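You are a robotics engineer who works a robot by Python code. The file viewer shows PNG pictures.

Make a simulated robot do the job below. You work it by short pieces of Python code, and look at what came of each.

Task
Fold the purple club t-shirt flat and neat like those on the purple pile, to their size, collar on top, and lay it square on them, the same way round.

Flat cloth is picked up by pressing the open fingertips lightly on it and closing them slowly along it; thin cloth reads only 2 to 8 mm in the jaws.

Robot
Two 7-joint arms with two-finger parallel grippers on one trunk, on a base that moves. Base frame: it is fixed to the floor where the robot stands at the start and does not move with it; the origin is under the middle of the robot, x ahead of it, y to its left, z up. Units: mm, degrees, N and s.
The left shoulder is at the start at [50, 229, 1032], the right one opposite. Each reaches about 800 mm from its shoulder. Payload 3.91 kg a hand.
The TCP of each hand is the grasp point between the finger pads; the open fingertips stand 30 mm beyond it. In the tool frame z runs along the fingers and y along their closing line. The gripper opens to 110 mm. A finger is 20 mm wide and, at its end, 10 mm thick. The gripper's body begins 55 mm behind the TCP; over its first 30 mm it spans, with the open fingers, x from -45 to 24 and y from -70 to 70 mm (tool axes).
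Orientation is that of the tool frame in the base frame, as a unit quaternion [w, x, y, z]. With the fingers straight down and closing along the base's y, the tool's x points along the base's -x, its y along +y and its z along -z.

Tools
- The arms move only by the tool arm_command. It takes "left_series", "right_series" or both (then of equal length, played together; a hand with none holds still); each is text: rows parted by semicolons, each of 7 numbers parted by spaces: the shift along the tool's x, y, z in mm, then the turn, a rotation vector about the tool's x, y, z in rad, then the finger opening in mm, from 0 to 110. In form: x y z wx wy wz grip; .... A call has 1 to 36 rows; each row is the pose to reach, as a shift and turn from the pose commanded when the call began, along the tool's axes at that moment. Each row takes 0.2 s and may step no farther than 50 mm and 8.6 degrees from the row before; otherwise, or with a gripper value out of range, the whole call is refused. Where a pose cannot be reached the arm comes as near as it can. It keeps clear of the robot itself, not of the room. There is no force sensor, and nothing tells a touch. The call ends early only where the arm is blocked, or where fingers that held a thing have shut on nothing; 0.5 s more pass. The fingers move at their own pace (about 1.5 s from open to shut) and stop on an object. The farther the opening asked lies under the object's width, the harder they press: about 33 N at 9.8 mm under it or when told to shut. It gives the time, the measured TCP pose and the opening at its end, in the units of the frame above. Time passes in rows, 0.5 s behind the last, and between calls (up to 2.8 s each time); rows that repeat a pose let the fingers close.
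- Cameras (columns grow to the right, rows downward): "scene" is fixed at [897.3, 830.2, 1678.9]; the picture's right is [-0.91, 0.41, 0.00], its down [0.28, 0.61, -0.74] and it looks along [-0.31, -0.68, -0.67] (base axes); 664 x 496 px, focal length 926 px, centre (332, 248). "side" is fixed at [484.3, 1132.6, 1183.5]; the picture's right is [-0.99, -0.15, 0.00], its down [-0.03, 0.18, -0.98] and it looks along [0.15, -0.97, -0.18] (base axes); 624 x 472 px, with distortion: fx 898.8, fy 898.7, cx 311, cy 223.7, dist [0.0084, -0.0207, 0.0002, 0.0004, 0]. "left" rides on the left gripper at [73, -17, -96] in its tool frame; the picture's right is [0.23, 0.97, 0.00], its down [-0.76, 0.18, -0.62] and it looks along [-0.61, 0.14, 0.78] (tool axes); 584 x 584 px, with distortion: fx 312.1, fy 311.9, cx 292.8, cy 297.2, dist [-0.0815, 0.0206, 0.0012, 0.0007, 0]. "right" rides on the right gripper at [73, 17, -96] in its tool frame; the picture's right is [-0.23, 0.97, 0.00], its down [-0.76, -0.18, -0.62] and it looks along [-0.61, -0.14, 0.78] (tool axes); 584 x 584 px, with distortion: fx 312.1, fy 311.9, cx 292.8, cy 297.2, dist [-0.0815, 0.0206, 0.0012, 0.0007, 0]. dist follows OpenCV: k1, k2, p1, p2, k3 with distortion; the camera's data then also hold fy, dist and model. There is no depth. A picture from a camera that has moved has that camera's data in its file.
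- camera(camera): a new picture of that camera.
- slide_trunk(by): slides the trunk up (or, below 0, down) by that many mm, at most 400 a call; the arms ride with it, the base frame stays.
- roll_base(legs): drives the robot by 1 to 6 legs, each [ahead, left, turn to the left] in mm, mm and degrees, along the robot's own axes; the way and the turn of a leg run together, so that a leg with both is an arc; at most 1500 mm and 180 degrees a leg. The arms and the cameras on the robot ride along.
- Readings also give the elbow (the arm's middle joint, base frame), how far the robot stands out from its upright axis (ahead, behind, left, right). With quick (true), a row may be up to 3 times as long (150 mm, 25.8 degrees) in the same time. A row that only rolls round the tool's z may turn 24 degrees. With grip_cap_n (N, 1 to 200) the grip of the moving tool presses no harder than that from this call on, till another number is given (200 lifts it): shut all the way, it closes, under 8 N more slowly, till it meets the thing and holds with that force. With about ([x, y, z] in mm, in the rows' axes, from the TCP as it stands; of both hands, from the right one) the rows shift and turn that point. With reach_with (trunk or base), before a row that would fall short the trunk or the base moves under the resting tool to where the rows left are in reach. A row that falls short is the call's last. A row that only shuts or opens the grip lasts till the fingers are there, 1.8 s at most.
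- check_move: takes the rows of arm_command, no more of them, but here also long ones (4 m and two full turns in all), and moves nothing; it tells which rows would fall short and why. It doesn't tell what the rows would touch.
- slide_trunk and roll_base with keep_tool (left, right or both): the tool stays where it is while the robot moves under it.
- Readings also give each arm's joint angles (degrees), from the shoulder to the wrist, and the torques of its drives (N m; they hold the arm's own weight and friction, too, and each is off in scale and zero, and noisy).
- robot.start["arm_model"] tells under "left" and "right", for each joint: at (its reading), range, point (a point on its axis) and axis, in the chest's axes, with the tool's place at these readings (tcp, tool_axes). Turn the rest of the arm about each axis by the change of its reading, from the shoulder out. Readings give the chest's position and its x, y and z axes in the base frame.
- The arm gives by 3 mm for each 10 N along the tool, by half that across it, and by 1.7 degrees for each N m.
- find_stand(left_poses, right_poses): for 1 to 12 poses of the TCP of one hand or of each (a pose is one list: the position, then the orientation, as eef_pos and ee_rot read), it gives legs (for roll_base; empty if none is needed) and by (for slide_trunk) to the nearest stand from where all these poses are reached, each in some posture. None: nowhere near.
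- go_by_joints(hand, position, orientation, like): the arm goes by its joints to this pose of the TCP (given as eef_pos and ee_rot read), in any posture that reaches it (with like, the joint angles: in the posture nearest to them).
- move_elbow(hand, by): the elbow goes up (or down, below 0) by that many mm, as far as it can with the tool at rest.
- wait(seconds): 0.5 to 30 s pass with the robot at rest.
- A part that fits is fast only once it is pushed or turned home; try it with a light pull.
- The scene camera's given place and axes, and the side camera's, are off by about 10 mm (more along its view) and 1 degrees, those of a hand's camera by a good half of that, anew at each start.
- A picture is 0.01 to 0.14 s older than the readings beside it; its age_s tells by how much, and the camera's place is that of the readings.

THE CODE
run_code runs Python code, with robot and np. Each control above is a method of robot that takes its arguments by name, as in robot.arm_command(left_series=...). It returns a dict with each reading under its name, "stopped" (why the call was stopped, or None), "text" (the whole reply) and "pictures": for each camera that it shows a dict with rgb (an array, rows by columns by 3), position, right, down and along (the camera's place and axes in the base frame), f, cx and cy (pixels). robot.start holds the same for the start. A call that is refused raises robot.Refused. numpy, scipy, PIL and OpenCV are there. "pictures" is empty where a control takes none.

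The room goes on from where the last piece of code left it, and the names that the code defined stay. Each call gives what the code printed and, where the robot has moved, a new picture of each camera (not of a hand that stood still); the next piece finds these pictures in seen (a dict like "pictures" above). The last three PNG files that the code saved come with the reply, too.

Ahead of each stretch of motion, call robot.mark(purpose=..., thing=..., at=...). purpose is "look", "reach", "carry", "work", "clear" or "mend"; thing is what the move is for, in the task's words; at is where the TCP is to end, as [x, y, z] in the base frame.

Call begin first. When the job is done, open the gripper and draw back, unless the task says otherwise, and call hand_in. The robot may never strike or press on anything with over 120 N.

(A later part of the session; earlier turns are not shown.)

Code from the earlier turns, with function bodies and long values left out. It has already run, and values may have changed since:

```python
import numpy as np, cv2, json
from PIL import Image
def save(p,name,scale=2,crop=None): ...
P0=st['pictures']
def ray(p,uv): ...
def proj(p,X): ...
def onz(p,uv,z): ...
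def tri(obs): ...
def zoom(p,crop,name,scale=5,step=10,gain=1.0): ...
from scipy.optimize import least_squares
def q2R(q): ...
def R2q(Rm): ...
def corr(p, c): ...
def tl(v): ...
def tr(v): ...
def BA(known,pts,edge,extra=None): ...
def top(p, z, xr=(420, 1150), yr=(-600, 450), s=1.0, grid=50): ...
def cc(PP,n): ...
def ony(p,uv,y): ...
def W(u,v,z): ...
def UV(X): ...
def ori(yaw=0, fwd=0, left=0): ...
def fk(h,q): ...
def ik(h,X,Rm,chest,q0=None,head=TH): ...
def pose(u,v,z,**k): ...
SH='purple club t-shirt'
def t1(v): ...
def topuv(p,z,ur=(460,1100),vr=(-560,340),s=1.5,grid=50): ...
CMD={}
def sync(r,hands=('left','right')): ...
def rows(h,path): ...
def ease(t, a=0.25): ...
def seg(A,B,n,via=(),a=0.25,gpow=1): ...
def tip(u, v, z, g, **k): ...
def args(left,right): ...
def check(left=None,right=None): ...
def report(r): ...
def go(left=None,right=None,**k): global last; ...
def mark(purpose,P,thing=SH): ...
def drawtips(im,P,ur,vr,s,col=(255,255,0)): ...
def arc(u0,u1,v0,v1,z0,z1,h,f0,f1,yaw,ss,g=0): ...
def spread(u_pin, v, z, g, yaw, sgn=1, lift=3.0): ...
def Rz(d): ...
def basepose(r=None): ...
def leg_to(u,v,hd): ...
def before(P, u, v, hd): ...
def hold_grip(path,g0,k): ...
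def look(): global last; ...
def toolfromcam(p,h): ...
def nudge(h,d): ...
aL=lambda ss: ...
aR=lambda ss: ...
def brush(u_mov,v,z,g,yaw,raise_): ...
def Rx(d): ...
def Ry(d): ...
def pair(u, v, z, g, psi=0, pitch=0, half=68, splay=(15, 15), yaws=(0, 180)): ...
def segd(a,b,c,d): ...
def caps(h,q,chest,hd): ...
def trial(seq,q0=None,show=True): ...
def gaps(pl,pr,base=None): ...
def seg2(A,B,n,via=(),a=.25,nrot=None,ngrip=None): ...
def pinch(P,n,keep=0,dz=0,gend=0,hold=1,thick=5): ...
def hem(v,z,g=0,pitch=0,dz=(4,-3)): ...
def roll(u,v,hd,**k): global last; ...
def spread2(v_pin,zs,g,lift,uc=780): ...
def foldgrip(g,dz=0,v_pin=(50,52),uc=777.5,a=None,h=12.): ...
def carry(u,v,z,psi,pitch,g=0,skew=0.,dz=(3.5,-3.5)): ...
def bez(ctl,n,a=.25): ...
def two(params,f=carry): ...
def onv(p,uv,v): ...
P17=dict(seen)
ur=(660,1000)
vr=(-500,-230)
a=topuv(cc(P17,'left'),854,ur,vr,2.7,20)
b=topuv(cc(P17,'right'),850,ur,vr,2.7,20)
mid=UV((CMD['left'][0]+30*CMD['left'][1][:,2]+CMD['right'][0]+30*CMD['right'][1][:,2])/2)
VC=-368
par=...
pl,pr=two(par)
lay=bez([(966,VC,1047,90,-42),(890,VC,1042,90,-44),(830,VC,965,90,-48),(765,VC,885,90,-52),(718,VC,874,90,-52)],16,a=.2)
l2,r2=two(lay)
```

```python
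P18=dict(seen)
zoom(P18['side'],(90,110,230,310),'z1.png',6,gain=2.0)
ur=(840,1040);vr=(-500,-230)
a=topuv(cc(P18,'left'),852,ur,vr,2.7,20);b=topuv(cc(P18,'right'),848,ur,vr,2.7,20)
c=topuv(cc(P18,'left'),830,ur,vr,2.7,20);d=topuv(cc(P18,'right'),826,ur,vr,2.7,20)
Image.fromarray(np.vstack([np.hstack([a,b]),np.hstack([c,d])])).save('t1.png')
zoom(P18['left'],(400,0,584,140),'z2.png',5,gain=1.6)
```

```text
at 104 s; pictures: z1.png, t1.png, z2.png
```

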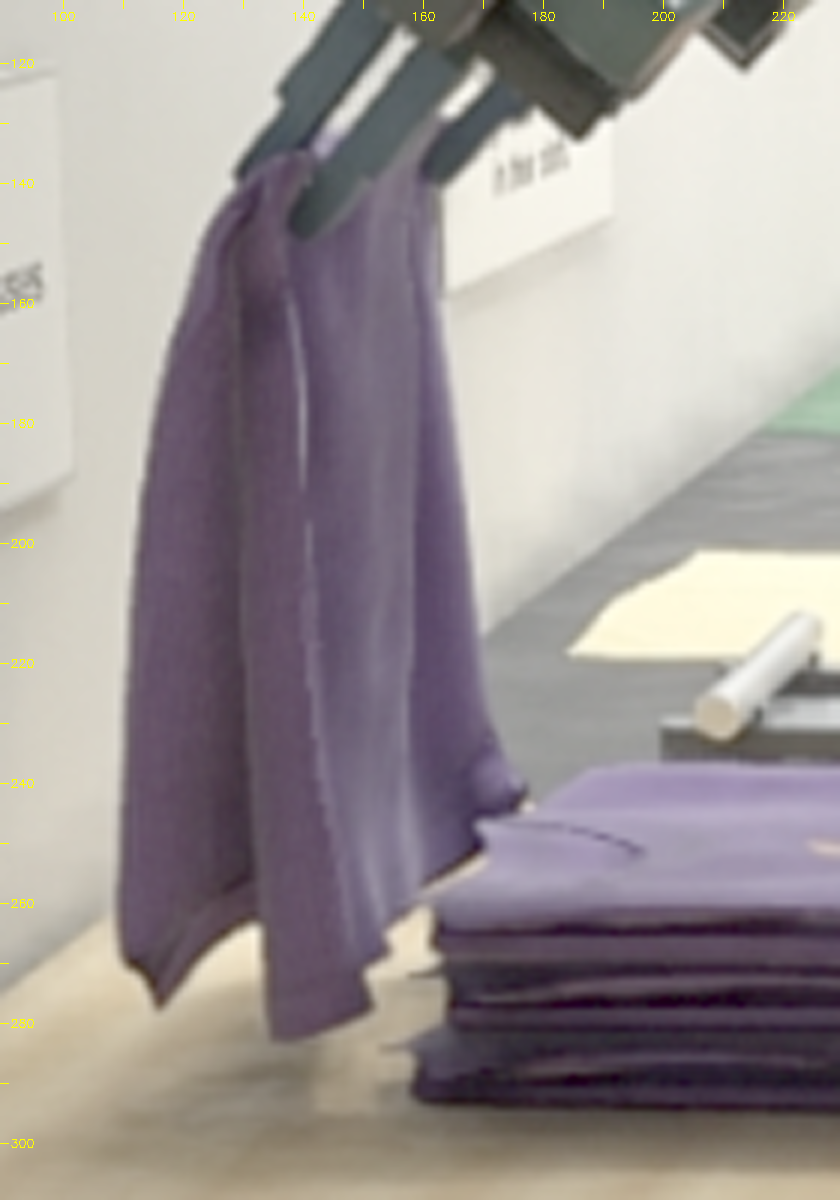

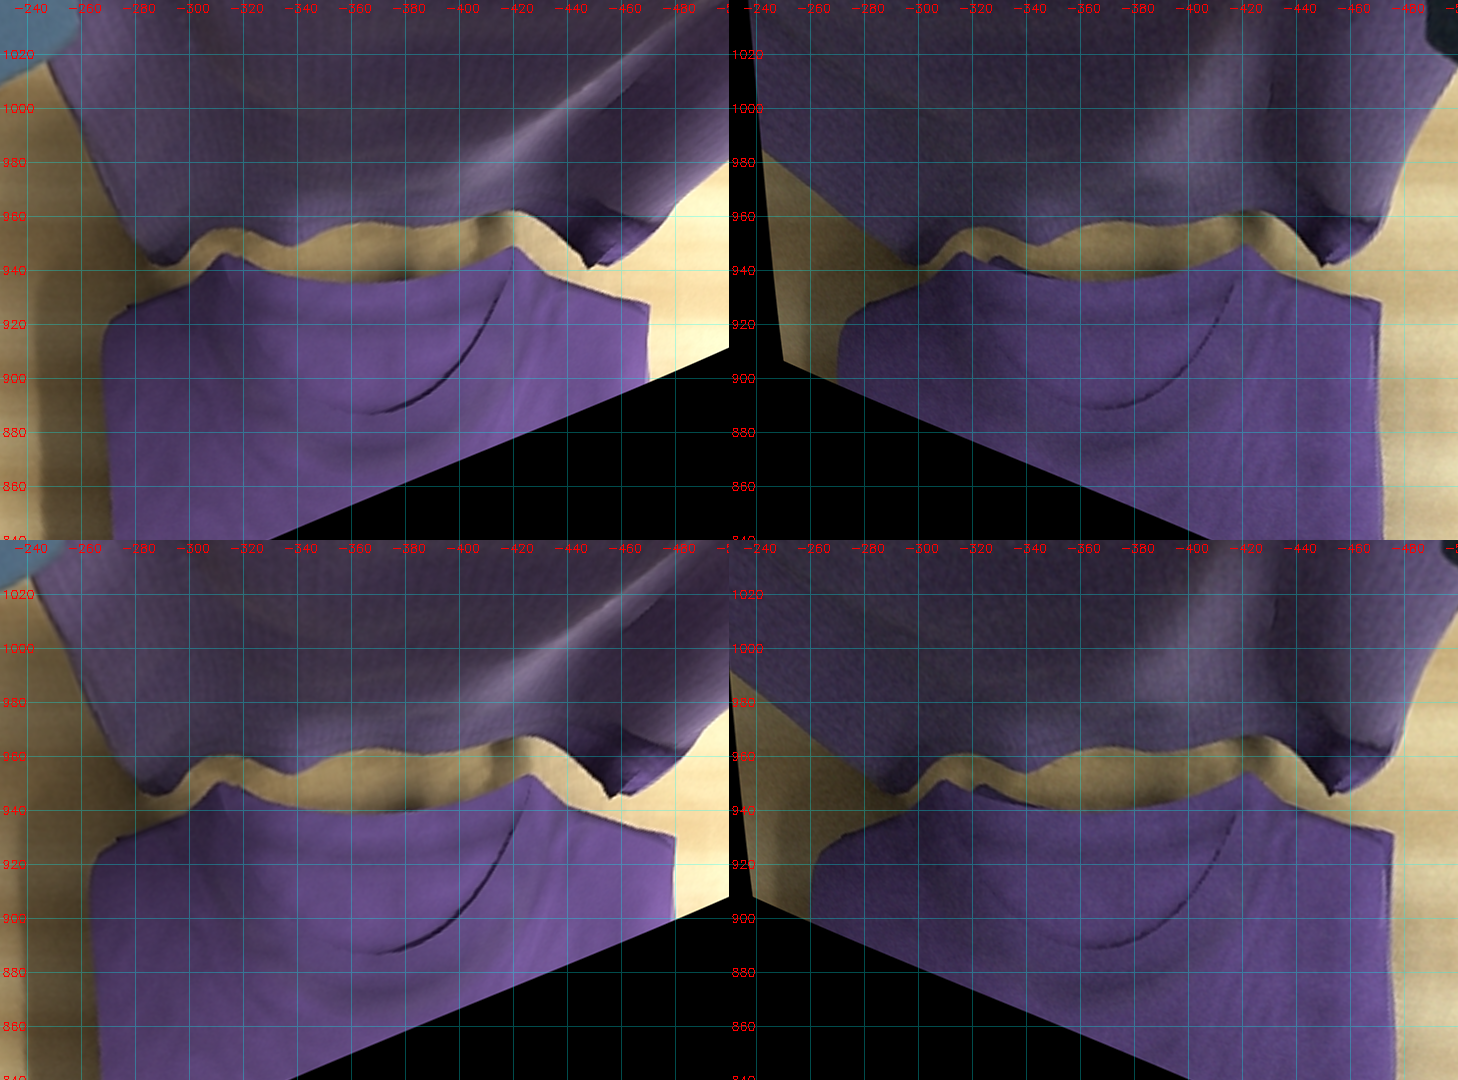

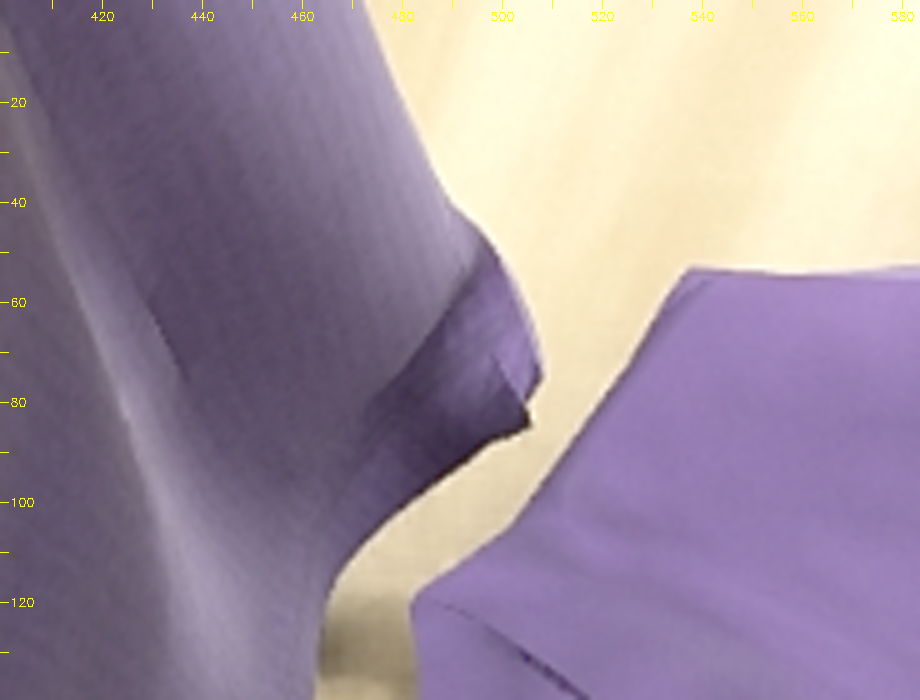

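```python
Lc_,Rc_,Sc=cc(P18,'left'),cc(P18,'right'),cc(P18,'side')
X,e=tri([(Lc_,(505.5,84.5)),(Rc_,(153,262))]);print('corner',UV(X),e,proj(Sc,X))
X,e=tri([(Lc_,(482.5,119)),(Rc_,(147,228))]);print('pile neck R',UV(X),e,proj(Sc,X))
X,e=tri([(Lc_,(441,242)),(Rc_,(102,104))]);print('pile neck L',UV(X),e,proj(Sc,X))
print(onv(Sc,(177,243),-455),onv(Sc,(136,283),-280),onv(Sc,(116,278),-315))
zoom(P18['right'],(60,40,260,310),'z2.png',4,gain=2.0)
```

```text
corner [ 942.6 -451.1  843.2] [0.2, 0.2] [[177.1 246.3]]
pile neck R [ 947.  -419.8  854.8] [1.1, 1.1] [[170.4 243.7]]
pile neck L [ 949.6 -311.9  831.4] [0.2, 0.2] [[153.5 271.5]]
[ 943.7 -455.   848.6] [ 970.4 -280.   819.9] [1014.1 -315.   818.1]
at 104 s; pictures: z2.png
```

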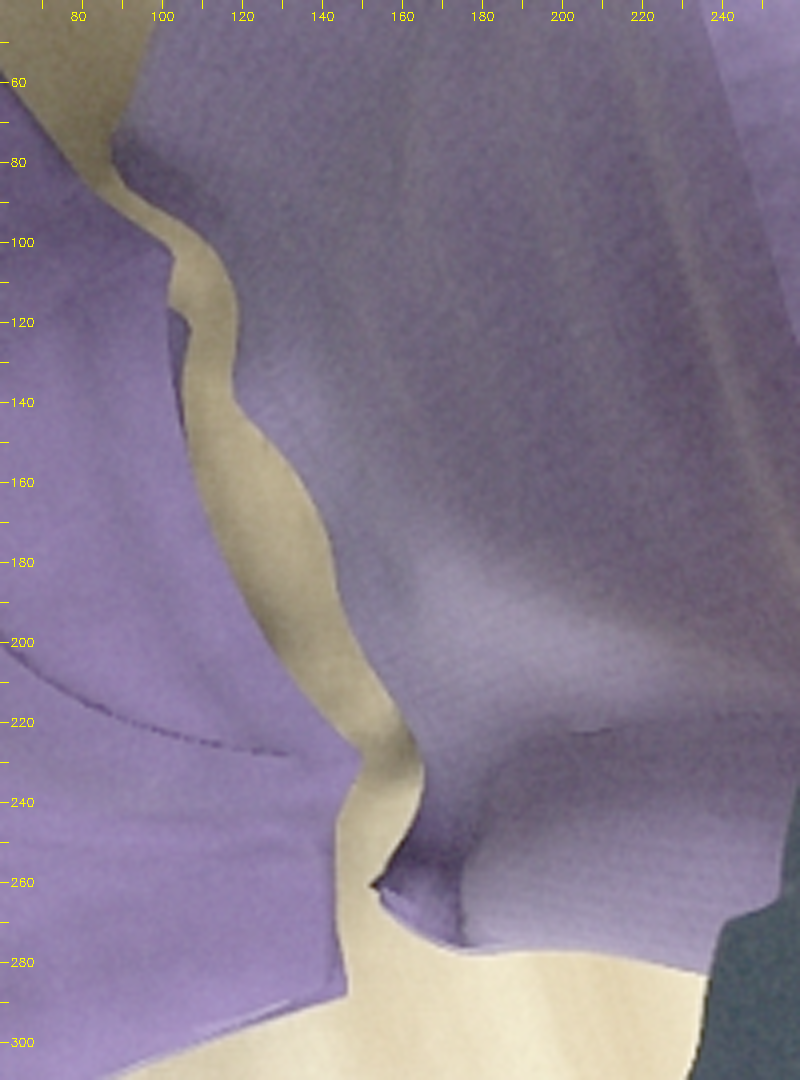

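```python
lay=bez([(966,VC,1047,90,-42),(945,VC,1028,90,-42),(860,VC,1030,90,-45),(825,VC,940,90,-49),(775,VC,886,90,-52),(730,VC,878,90,-52)],22,a=.2)
for p in lay[1::2]: print(np.round(p),round(np.hypot(p[0]-935,p[2]-853)))
l2,r2=two(lay)
c=check(l2,r2)
if 'every row' in c['text']: go(l2,r2)
```

```text
[ 963. -368. 1045.   90.  -42.] 194
[ 949. -368. 1038.   90.  -42.] 186
[ 923. -368. 1027.   90.  -43.] 175
[ 893. -368. 1011.   90.  -45.] 163
[ 863. -368.  988.   90.  -46.] 153
[ 834. -368.  961.   90.  -48.] 148
[ 806. -368.  932.   90.  -49.] 151
[ 780. -368.  906.   90.  -51.] 164
[ 754. -368.  887.   90.  -52.] 185
[ 736. -368.  879.   90.  -52.] 201
[ 730. -368.  878.   90.  -52.] 207
left 22 rows, max step 20.5 mm 0.8 deg
right 22 rows, max step 20.5 mm 0.8 deg
every row is in reach
left 22 rows, max step 20.5 mm 0.8 deg
right 22 rows, max step 20.5 mm 0.8 deg
stopped: None t 108.6
left tip uvz [ 729.9 -307.5  881.8] err [-0.  -2.2  0.1] ang 0.6 w 6.3 q [ 120.8   26.9 -125.2  130.  -145.    57.    31.3] tq [10.24, 0.18, 5.08, -1.12, -0.85, 0.12, 0.12] elbow [ 553.    15.8 1165.8]
right tip uvz [ 730.2 -432.9  875.1] err [ 0.3 -1.7  0.7] ang 0.6 w 8.2 q [  91.9   49.7  -97.8  134.1 -145.8   65.5    0.9] tq [14.23, -0.52, 5.34, 0.36, -0.41, -0.24, -0.02] elbow [ 514.6 -790.7 1035. ]
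chest [ 251.2 -337.2 1030.6]
at 109 s; pictures: scene, right, left, side
```

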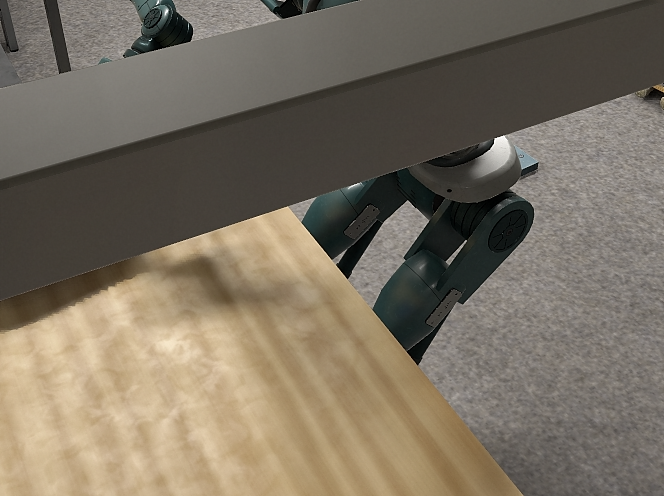

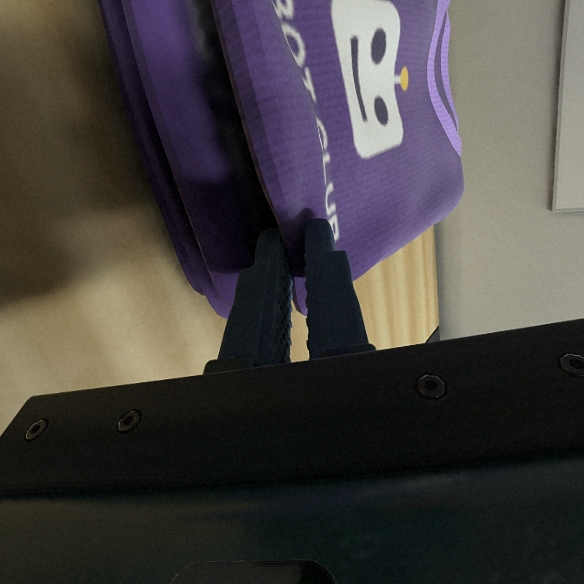

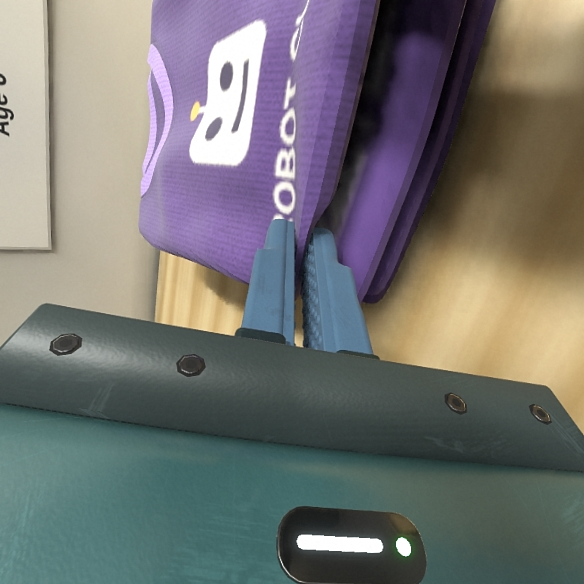

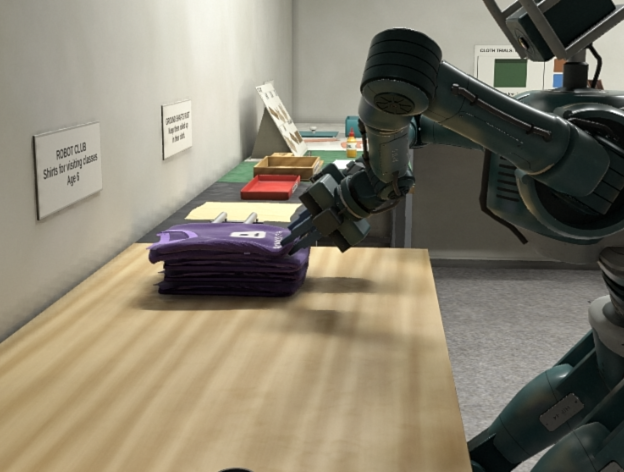

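```python
P19=dict(seen)
zoom(P19['side'],(135,205,335,310),'z1.png',7,gain=2.0)
Lc_,Rc_,Sc=cc(P19,'left'),cc(P19,'right'),cc(P19,'side')
ur=(660,1000);vr=(-500,-230)
a=topuv(Lc_,857,ur,vr,2.7,20);b=topuv(Rc_,852,ur,vr,2.7,20)
Image.fromarray(np.hstack([a,b])).save('t1.png')
print(onv(Sc,(149,262),-275),onv(Sc,(162,266),-272))
```

```text
[ 946.5 -275.   856.5] [ 924.8 -272.   851.1]
at 109 s; pictures: z1.png, t1.png
```

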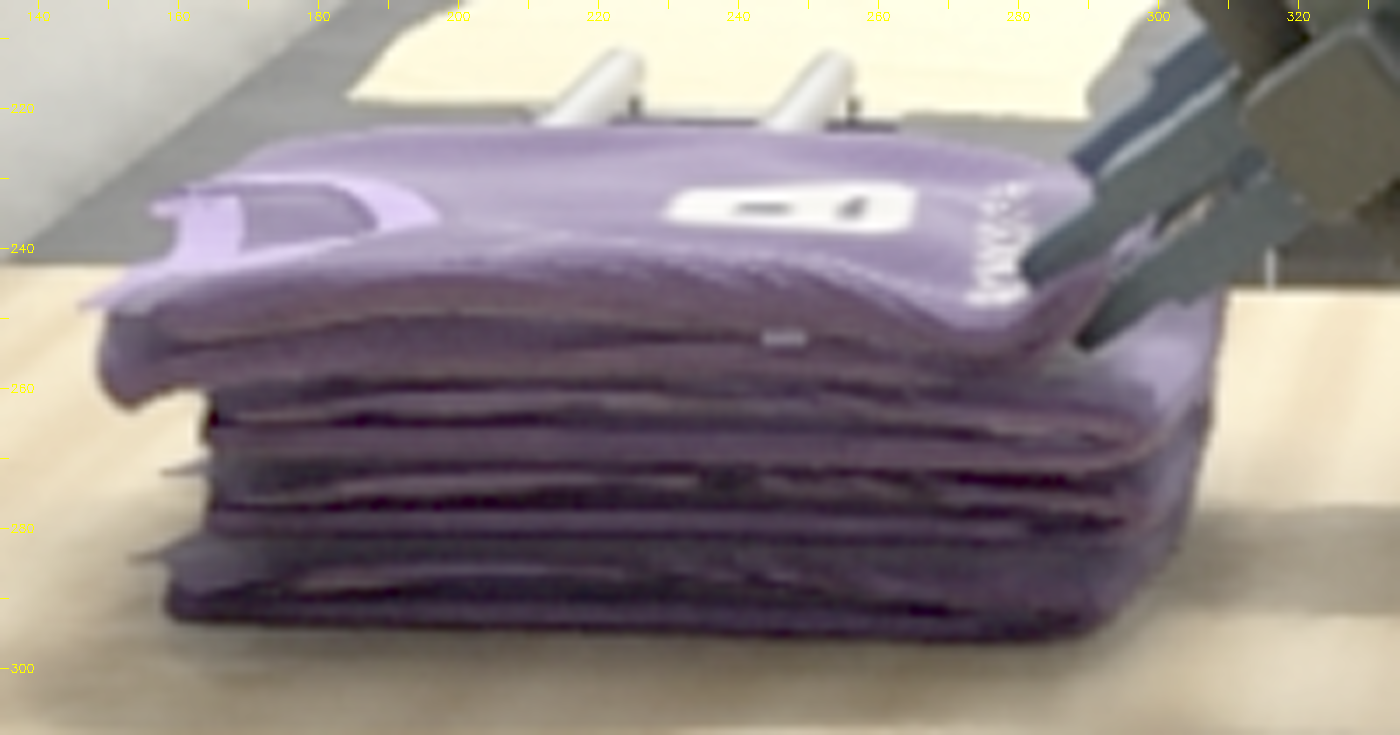

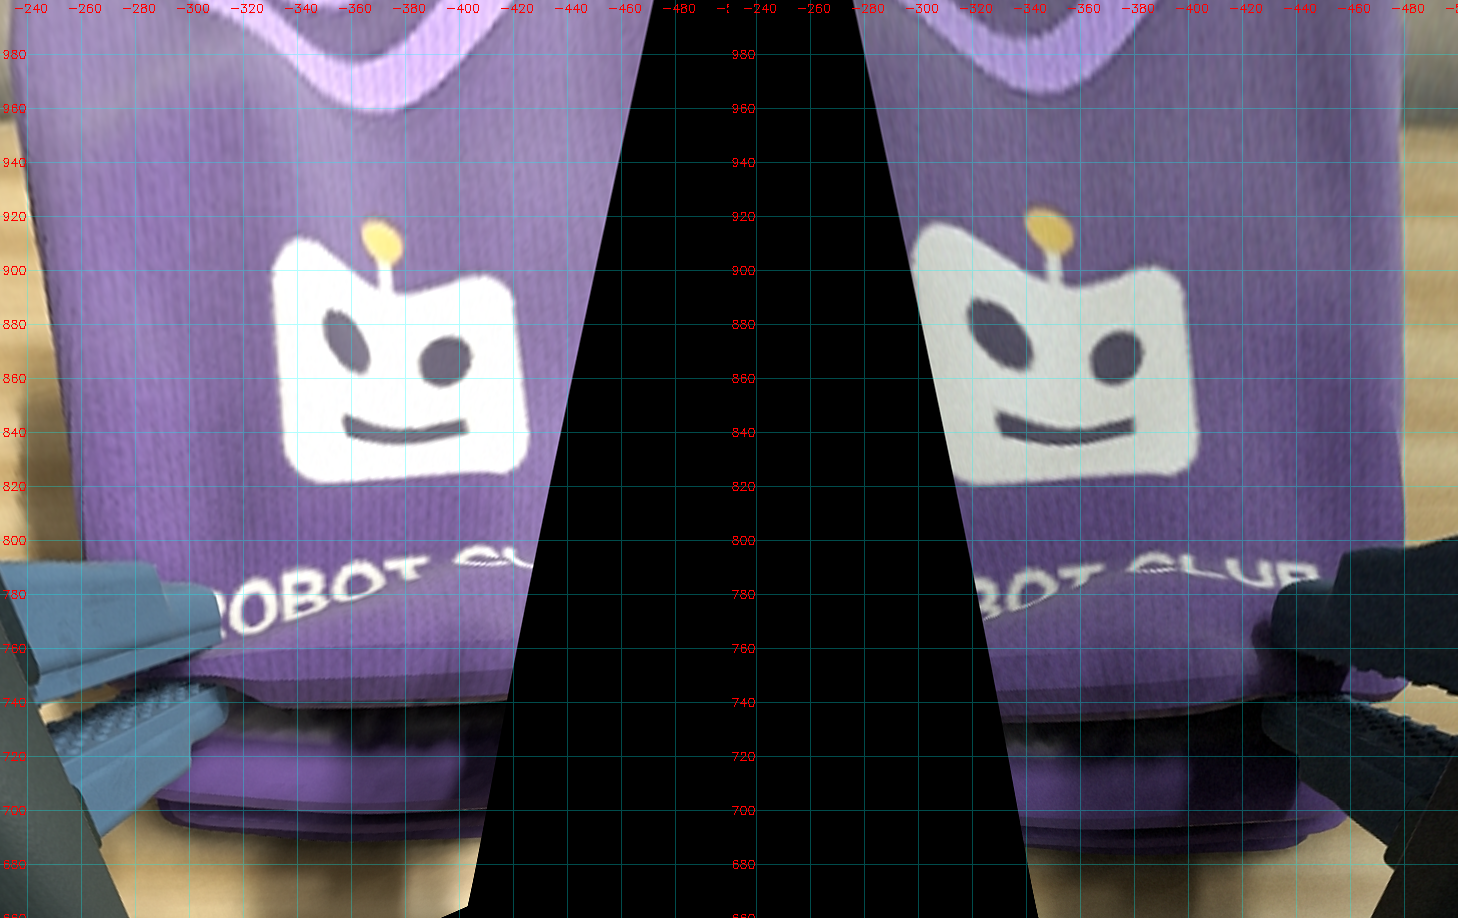

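```python
def blob(p,lo,hi):
    hsv=cv2.cvtColor(p['rgb'],cv2.COLOR_RGB2HSV);return cv2.inRange(hsv,lo,hi)
for n,a,b in[('antenna',(197,111),(404,77)),('eyeL',(213,127),(378,46)),('eyeR',(226,76),(381,111)),('neckR',(152,44),(461,155))]:
    X,e=tri([(Lc_,a),(Rc_,b)]);print(n,UV(X),e,proj(Sc,X))
for uv in[(139,228),(175,260),(215,276),(243,288)]:
    print('left edge',UV(onz(Lc_,uv,872)),UV(onz(Lc_,uv,882)))
for uv in[(462,200),(430,228),(390,253),(360,277)]:
    print('right edge',UV(onz(Rc_,uv,868)),UV(onz(Rc_,uv,878)))
zoom(P19['left'],(120,20,420,330),'z1.png',3,gain=1.5)
zoom(P19['right'],(180,0,480,330),'z2.png',3,gain=1.8)
```

```text
antenna [ 844.6 -362.7  882.9] [1.8, 1.8] [[221.8 235.8]]
eyeL [ 808.3 -352.3  887.5] [3.0, 3.0] [[242.2 234.9]]
eyeR [ 815.1 -381.5  881. ] [2.7, 2.7] [[241. 235.]]
neckR [ 950.4 -416.8  882.8] [0.8, 0.8] [[167.6 228.4]]
left edge [ 979.9 -252.1  872. ] [ 948.3 -259.5  882. ]
left edge [ 880.2 -249.2  872. ] [ 857.6 -256.8  882. ]
left edge [ 812.2 -260.3  872. ] [ 795.8 -266.9  882. ]
left edge [ 777.8 -265.4  872. ] [ 764.5 -271.5  882. ]
right edge [ 997.9 -463.6  868. ] [ 961.6 -458.   878. ]
right edge [ 901.  -469.9  868. ] [ 874.3 -463.7  878. ]
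right edge [ 824.5 -468.4  868. ] [ 805.4 -462.3  878. ]
right edge [ 783.7 -470.7  868. ] [ 768.6 -464.4  878. ]
at 109 s; pictures: z1.png, z2.png
```

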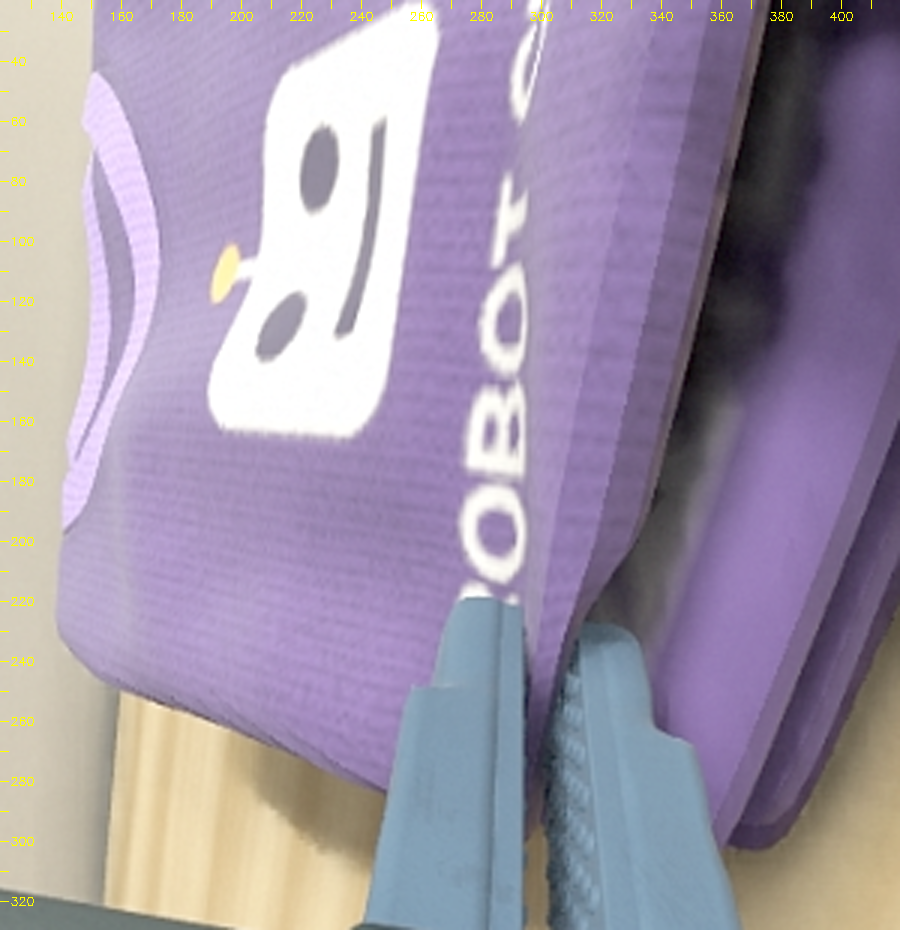

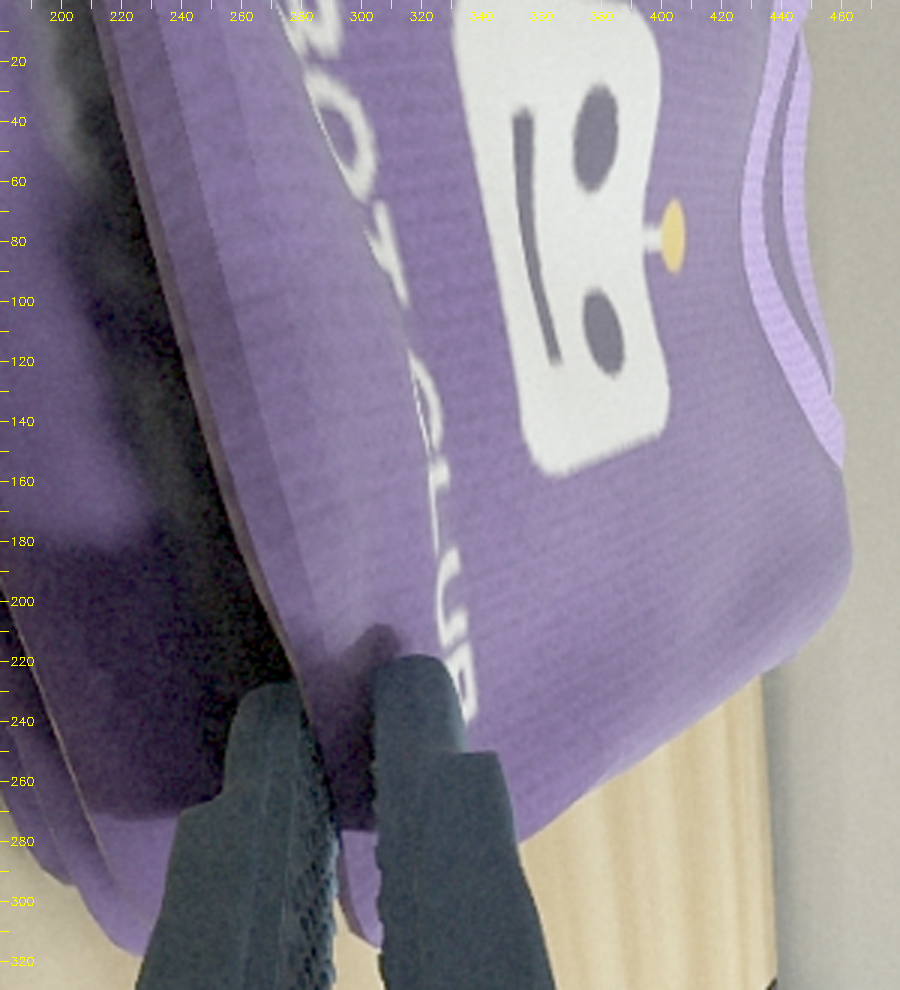

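```python
fin=(716,VC-1.5,873,88,-52)
l3,r3=two(bez([(730,VC,878,90,-52),fin],4,a=.3))
def opened(P,g,g0,sgn):
    # open with the lower finger kept in place (tool y points up for sgn=+1)
    return (P[0]+sgn*P[1][:,1]*(g-g0)/2,P[1],float(g))
def upsign(P): return 1 if P[1][2,1]>0 else -1
robot.mark(purpose='carry',thing=SH,at=[float(v) for v in l3[-1][0]])
outs=[]
for P,g0,i in((l3[-1],7,0),(r3[-1],8,1)):
    s=upsign(P);o=[opened(P,g,g0,s) for g in(14,22,28)]
    B=(o[-1][0]+W(-30,0,2),o[-1][1],28.)
    o+=seg(o[-1],B,4,a=.3)
    E=carry(690,VC,1010,90,-18,g=60)[i]
    o+=seg(B,E,9,via=[B[0]+W(-2,0,45)])
    outs.append(o)
c=check(l3+outs[0],r3+outs[1])
if 'every row' in c['text']:
    go(l3,r3)
    mark('clear',outs[0][-1]);go(*outs)
```

```text
left 20 rows, max step 24.0 mm 5.0 deg
right 20 rows, max step 24.3 mm 5.0 deg
every row is in reach
left 4 rows, max step 4.4 mm 0.7 deg
right 4 rows, max step 6.1 mm 0.7 deg
stopped: None t 109.9
left tip uvz [ 717.9 -308.5  876.7] err [-0.3 -1.8  0. ] ang 0.4 w 6.5 q [ 119.9   27.6 -125.4  132.2 -147.4   57.6   31.5] tq [10.37, 0.97, 4.57, -0.84, -0.54, -0.05, 0.08] elbow [ 553.3   19.9 1160.9]
right tip uvz [ 714.4 -434.7  872.1] err [ 0.6 -2.1  2.6] ang 0.3 w 8.0 q [  90.8   49.3  -97.8  137.5 -148.4   70.2    4.3] tq [11.1, -0.33, 3.44, 1.29, 0.12, -0.05, 0.0] elbow [ 516.4 -790.1 1031. ]
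chest [ 251.1 -337.1 1030.6]
left 16 rows, max step 24.0 mm 5.0 deg
right 16 rows, max step 24.3 mm 5.0 deg
stopped: None t 113.9
left tip uvz [ 689.4 -306.4 1013.9] err [-0.5 -1.   0.3] ang 0.9 w 59.0 q [ 136.9   30.6 -111.   107.6  -60.9   61.6  -22.5] tq [10.87, 0.82, 5.38, -3.72, -0.51, -0.47, 0.09] elbow [ 497.1   32.2 1228. ]
right tip uvz [ 690.2 -431.7 1007.5] err [ 0.2 -0.5  1. ] ang 0.4 w 59.0 q [110.   42.8 -79.8 111.4 -78.2  84.4 -20.3] tq [16.12, -1.63, 5.65, -2.19, -0.4, -0.64, 0.03] elbow [ 524.7 -763.5 1116.8]
chest [ 251.2 -337.1 1031.5]
at 114 s; pictures: scene, right, left, side
```

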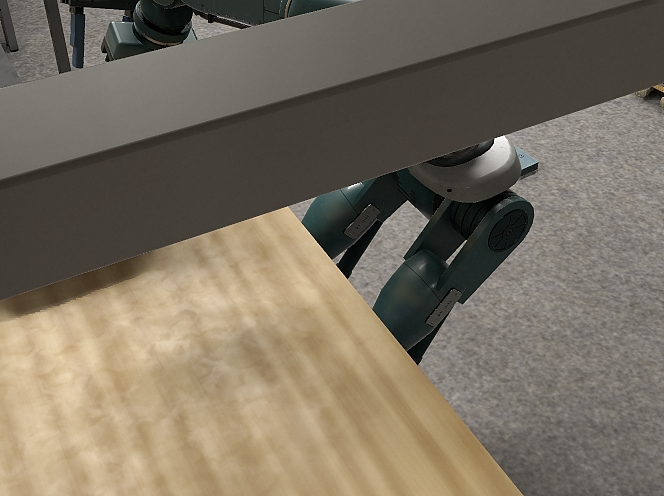

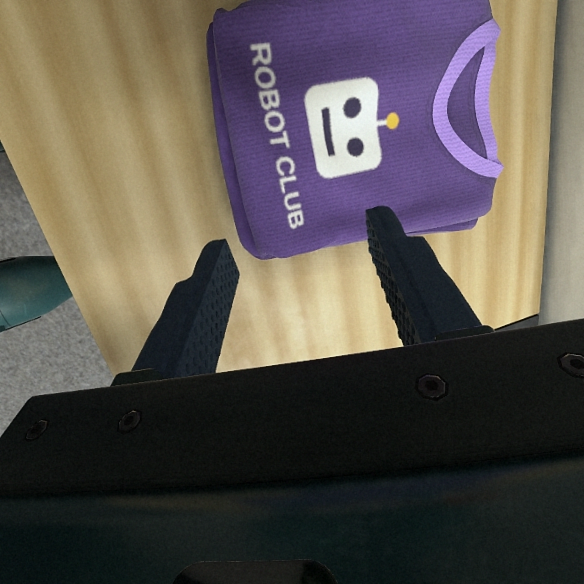

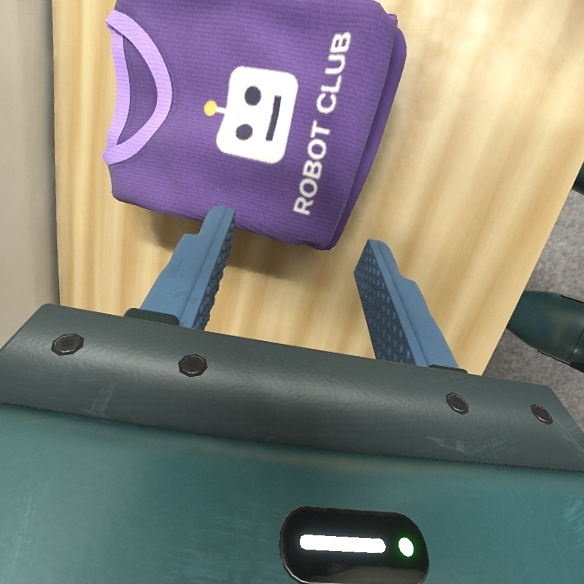

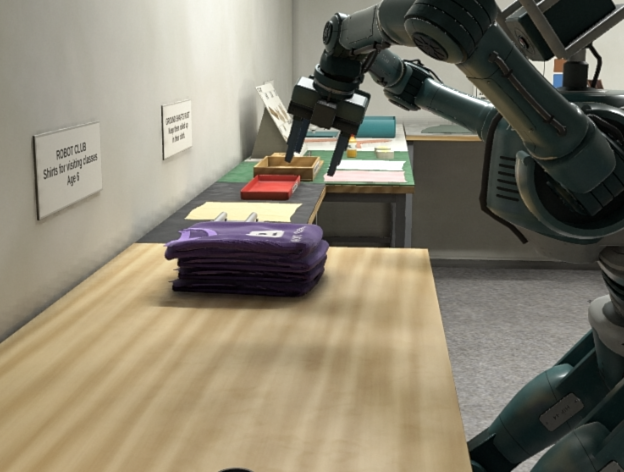

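```python
P20=dict(seen)
zoom(P20['side'],(145,205,345,310),'z1.png',7,gain=2.0)
Lc_,Rc_,Sc=cc(P20,'left'),cc(P20,'right'),cc(P20,'side')
ur=(640,980);vr=(-500,-230)
a=topuv(Lc_,878,ur,vr,2.7,20);b=topuv(Rc_,874,ur,vr,2.7,20)
Image.fromarray(np.hstack([a,b])).save('t1.png')
zoom(P0['side'],(145,205,345,310),'z2.png',7,gain=2.0)
```

```text
at 114 s; pictures: z1.png, t1.png, z2.png
```

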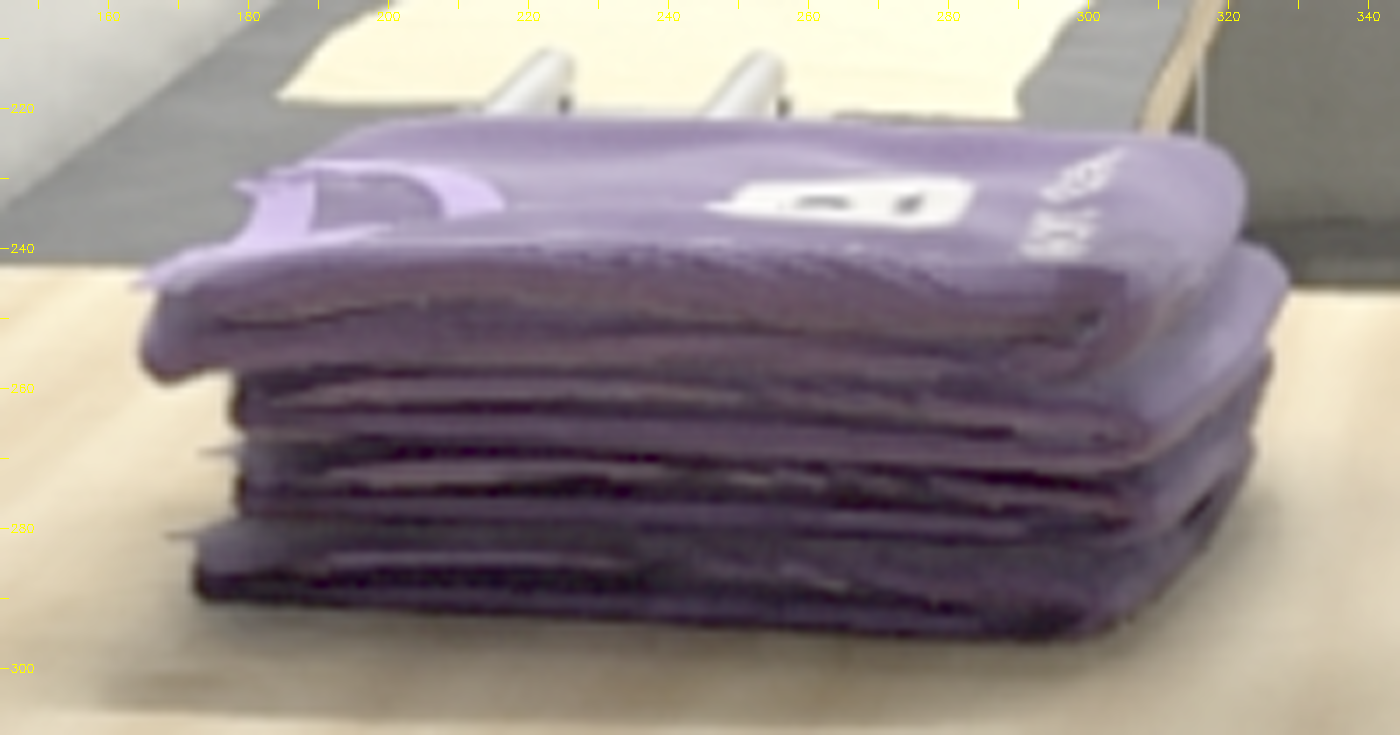

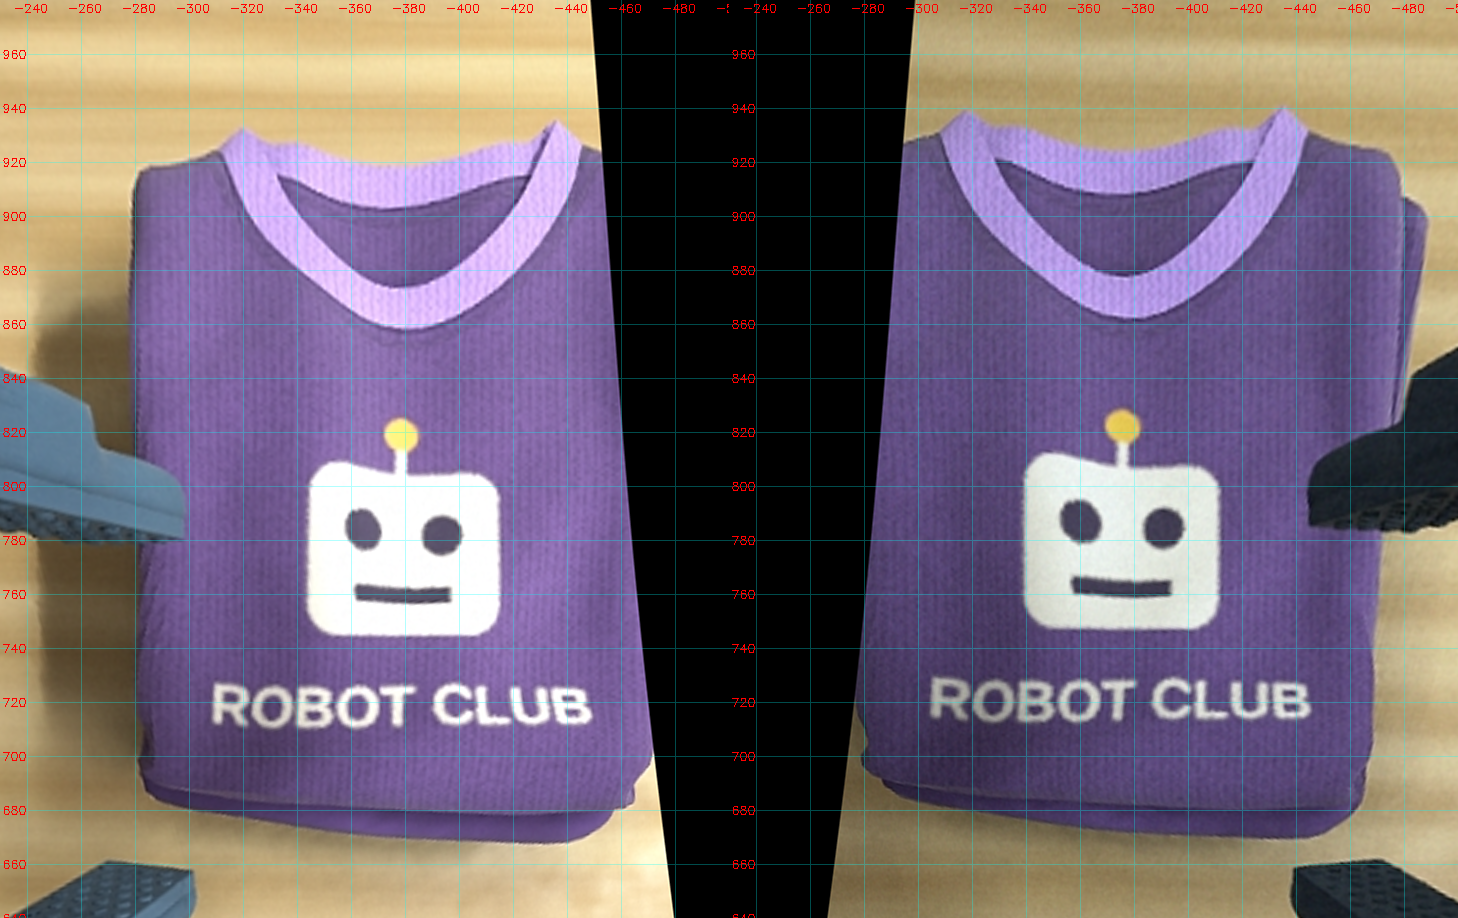

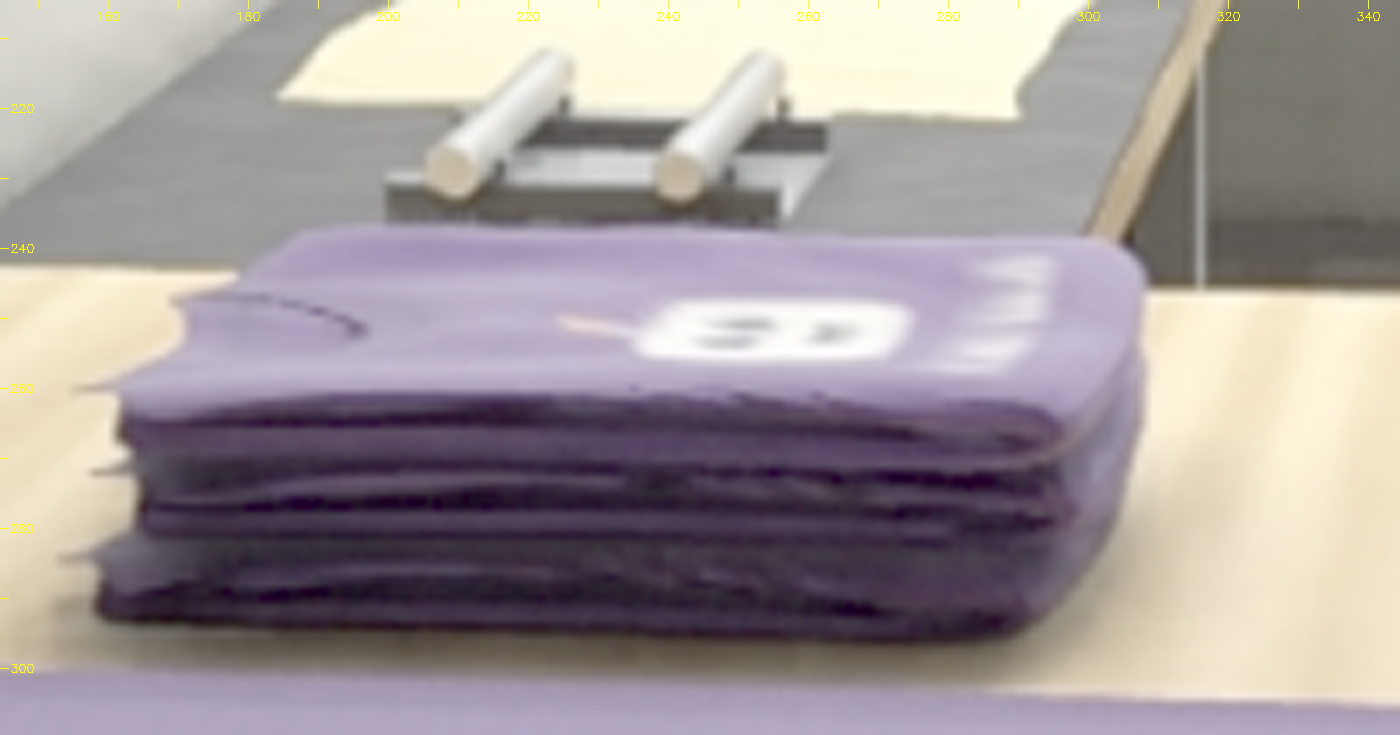

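```python
S0=cc(P0,'side')
# pile points at the start (table axes), from the side picture at their known v
old={'neckBot':onv(S0,(153,284.3),-318),'neckMid':onv(S0,(157.7,271.8),-322),'farLeftBot':onv(S0,(158.3,291),-276),'nearLeftBot':onv(S0,(290,294.5),-285),'nearRightTop':onv(S0,(308,245),-445)}
new={'neckBot':(168.5,281),'neckMid':(173.5,269),'farLeftBot':(172.3,288),'nearLeftBot':(301.5,294.5),'nearRightTop':(328.5,245.5)}
c0=np.array([824,-369,0.])
farR=UV(onz(Rc_,(478,222),848));print('far right corner now',farR)
def mv(x,p): return c0+Rz(x[2])@(p-c0)+np.array([x[0],x[1],0])
def f(x): return np.r_[np.concatenate([proj(Sc,W(*mv(x,old[k])))[0]-new[k] for k in old]),(mv(x,np.array([926,-469,848.]))-farR)[:2]/4]
s=least_squares(f,[0,0,0]);print('pile shift u,v,turn',s.x,s.fun)
for n,a,b in[('neckL',(102.5,156),(498,24)),('neckR',(105.5,19),(503,167)),('antenna',(211,107.5),(392,120.5)),('eyeL',(244,131),(352,107)),('eyeR',(252,95.5),(355,146))]:
    X,e=tri([(Lc_,a),(Rc_,b)]);print(n,UV(X),e,proj(Sc,X))
ur=(640,980);vr=(-520,-240);sc=2.7
pile0=np.array([[703,-280],[703,-445],[718,-469],[926,-469],[935,-432],[947,-420],[934,-367],[946,-313],[934,-303],[922,-271],[760,-278]])
ims=[]
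for p,z in((Lc_,870),(Rc_,866)):
    im=topuv(p,z,ur,vr,sc,20);cam=UV(p['position'])
    q=[mv(s.x,np.array([a,b,z-18.])) for a,b in pile0]
    # seen from this camera, and straight from above
    cv2.polylines(im,[np.array([[(vr[1]-a[1])*sc,(ur[1]-a[0])*sc] for a in q]).round().astype(np.int32)],True,(255,255,0),1)
    ims.append(im)
Image.fromarray(np.hstack(ims)).save('t1.png')
print('top',onv(Sc,(230,221.5),-440),onv(Sc,(230,234),-350),onv(Sc,(300,224),-440))
print('nose',onv(Sc,(322.5,233),-450),onv(Sc,(307,250),-295),'hem left',onv(Sc,(164.5,254),-285))
```

```text
far right corner now [ 931.8 -491.6  848. ]
pile shift u,v,turn [-23.6 -14.1  -3.4] [ 0.   0.2 -0.3 -0.1  0.2 -0.1  0.5 -1.1 -4.4 -1.1 -8.9  0.7]
neckL [ 916.9 -319.6  892.9] [0.1, 0.1] [[173.2 234.3]]
neckR [ 926.4 -434.   886.7] [0.3, 0.3] [[183.3 224.5]]
antenna [ 813.1 -377.3  887.7] [0.5, 0.5] [[241.7 231.7]]
eyeL [ 777.8 -363.1  892.9] [0.4, 0.4] [[261.3 230.7]]
eyeR [ 777.6 -391.1  888.6] [0.1, 0.1] [[263.7 230. ]]
top [ 844.1 -440.   892.7] [ 828.4 -350.   889.1] [ 720.3 -440.   890.6]
nose [ 681.5 -450.   873.3] [ 694.9 -295.   877.2] hem left [ 923.5 -285.   867.8]
at 114 s; pictures: t1.png
```

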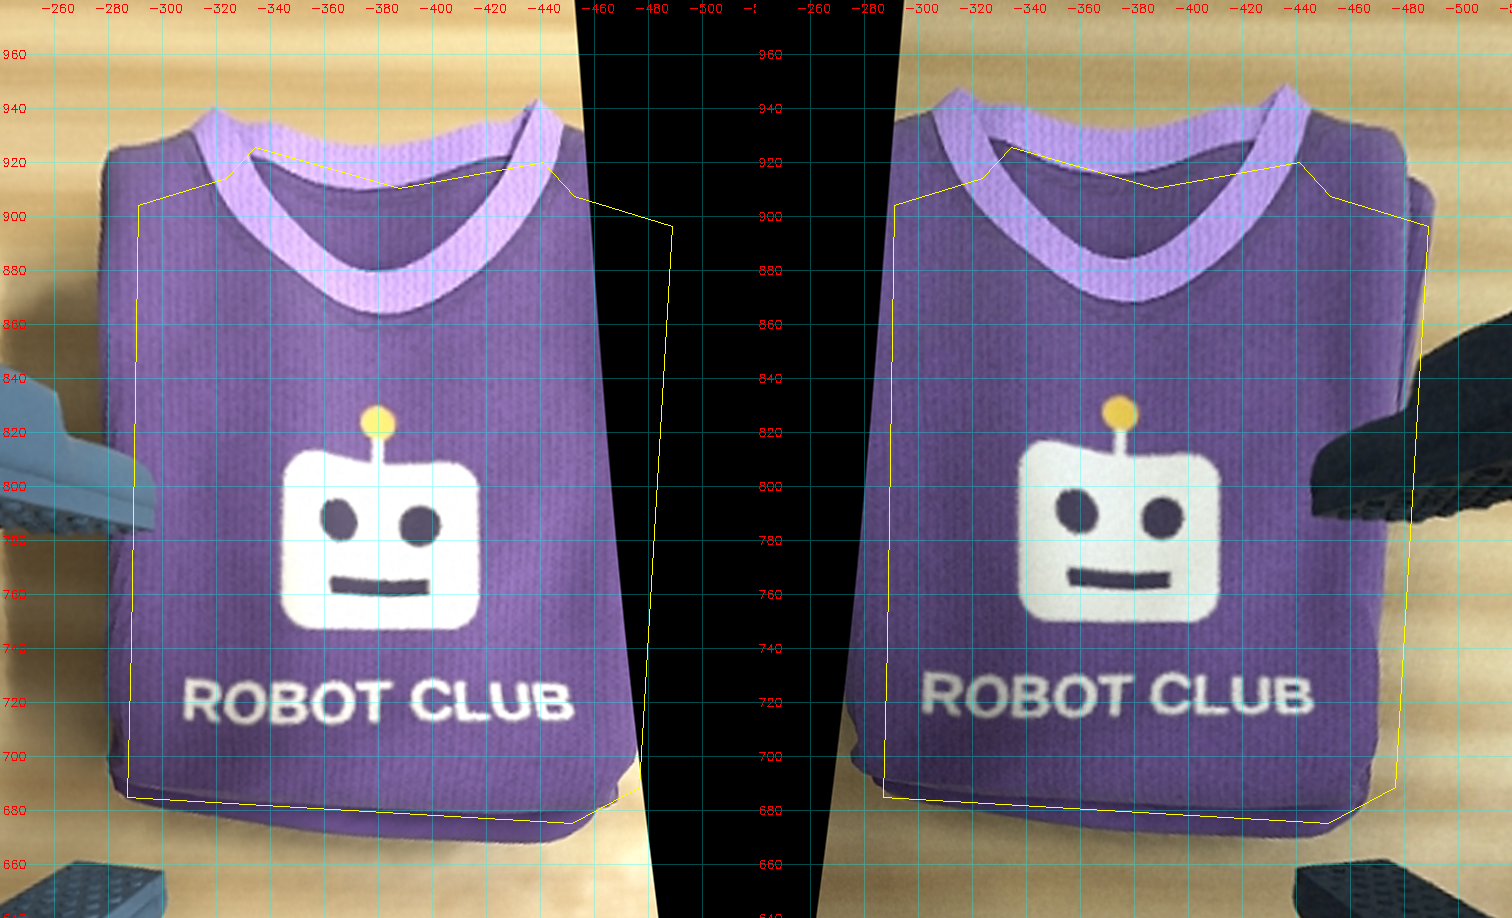

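```python
eL=tip(630,-275,1045,110,yaw=90,fwd=10,left=-8);eR=tip(630,-465,1040,110,yaw=-90,fwd=10,left=8)
pl=seg(CMD['left'],eL,6,a=.35);pr=seg(CMD['right'],eR,6,a=.35)
gaps(pl,pr);c=check(pl,pr)
if 'every row' in c['text']:
    mark('clear',eL);go(pl,pr)
```

```text
0 | l [ 138   30 -111  108  -60   63  -22] e0 elb z1232 | r [110  43 -80 112 -78  85 -20] e0 elb z1119 gap 22
2 | l [ 141   30 -110  108  -56   70  -21] e0 elb z1242 | r [114  43 -79 112 -72  92 -18] e0 elb z1132 gap 30
4 | l [ 144   30 -109  108  -51   77  -20] e0 elb z1251 | r [117  43 -78 112 -67  98 -16] e0 elb z1145 gap 40
end | l [ 144   30 -109  108  -50   78  -20] e0 elb z1252 | r [118  43 -78 112 -66  99 -15] e0 elb z1147 gap 41
left 6 rows, max step 18.0 mm 3.1 deg
right 6 rows, max step 18.6 mm 3.1 deg
every row is in reach
left 6 rows, max step 18.0 mm 3.1 deg
right 6 rows, max step 18.6 mm 3.1 deg
stopped: None t 115.5
left tip uvz [ 629.6 -275.4 1045.1] err [-0.3 -0.2  0. ] ang 0.5 w 110.0 q [ 143.3   30.7 -108.   107.7  -50.5   77.8  -20.1] tq [9.67, 0.82, 4.79, -4.17, -0.39, -0.36, 0.1] elbow [ 472.9   33.  1249.1]
right tip uvz [ 630.  -465.8 1040.4] err [ 0.2 -0.5  0.4] ang 0.6 w 110.0 q [118.3  42.8 -79.  111.8 -65.7  98.8 -15.3] tq [13.95, -2.38, 5.45, -3.71, -0.23, -0.33, -0.01] elbow [ 509.6 -763.4 1148.9]
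chest [ 251.2 -337.1 1031.8]
at 115 s; pictures: scene, right, left, side
```

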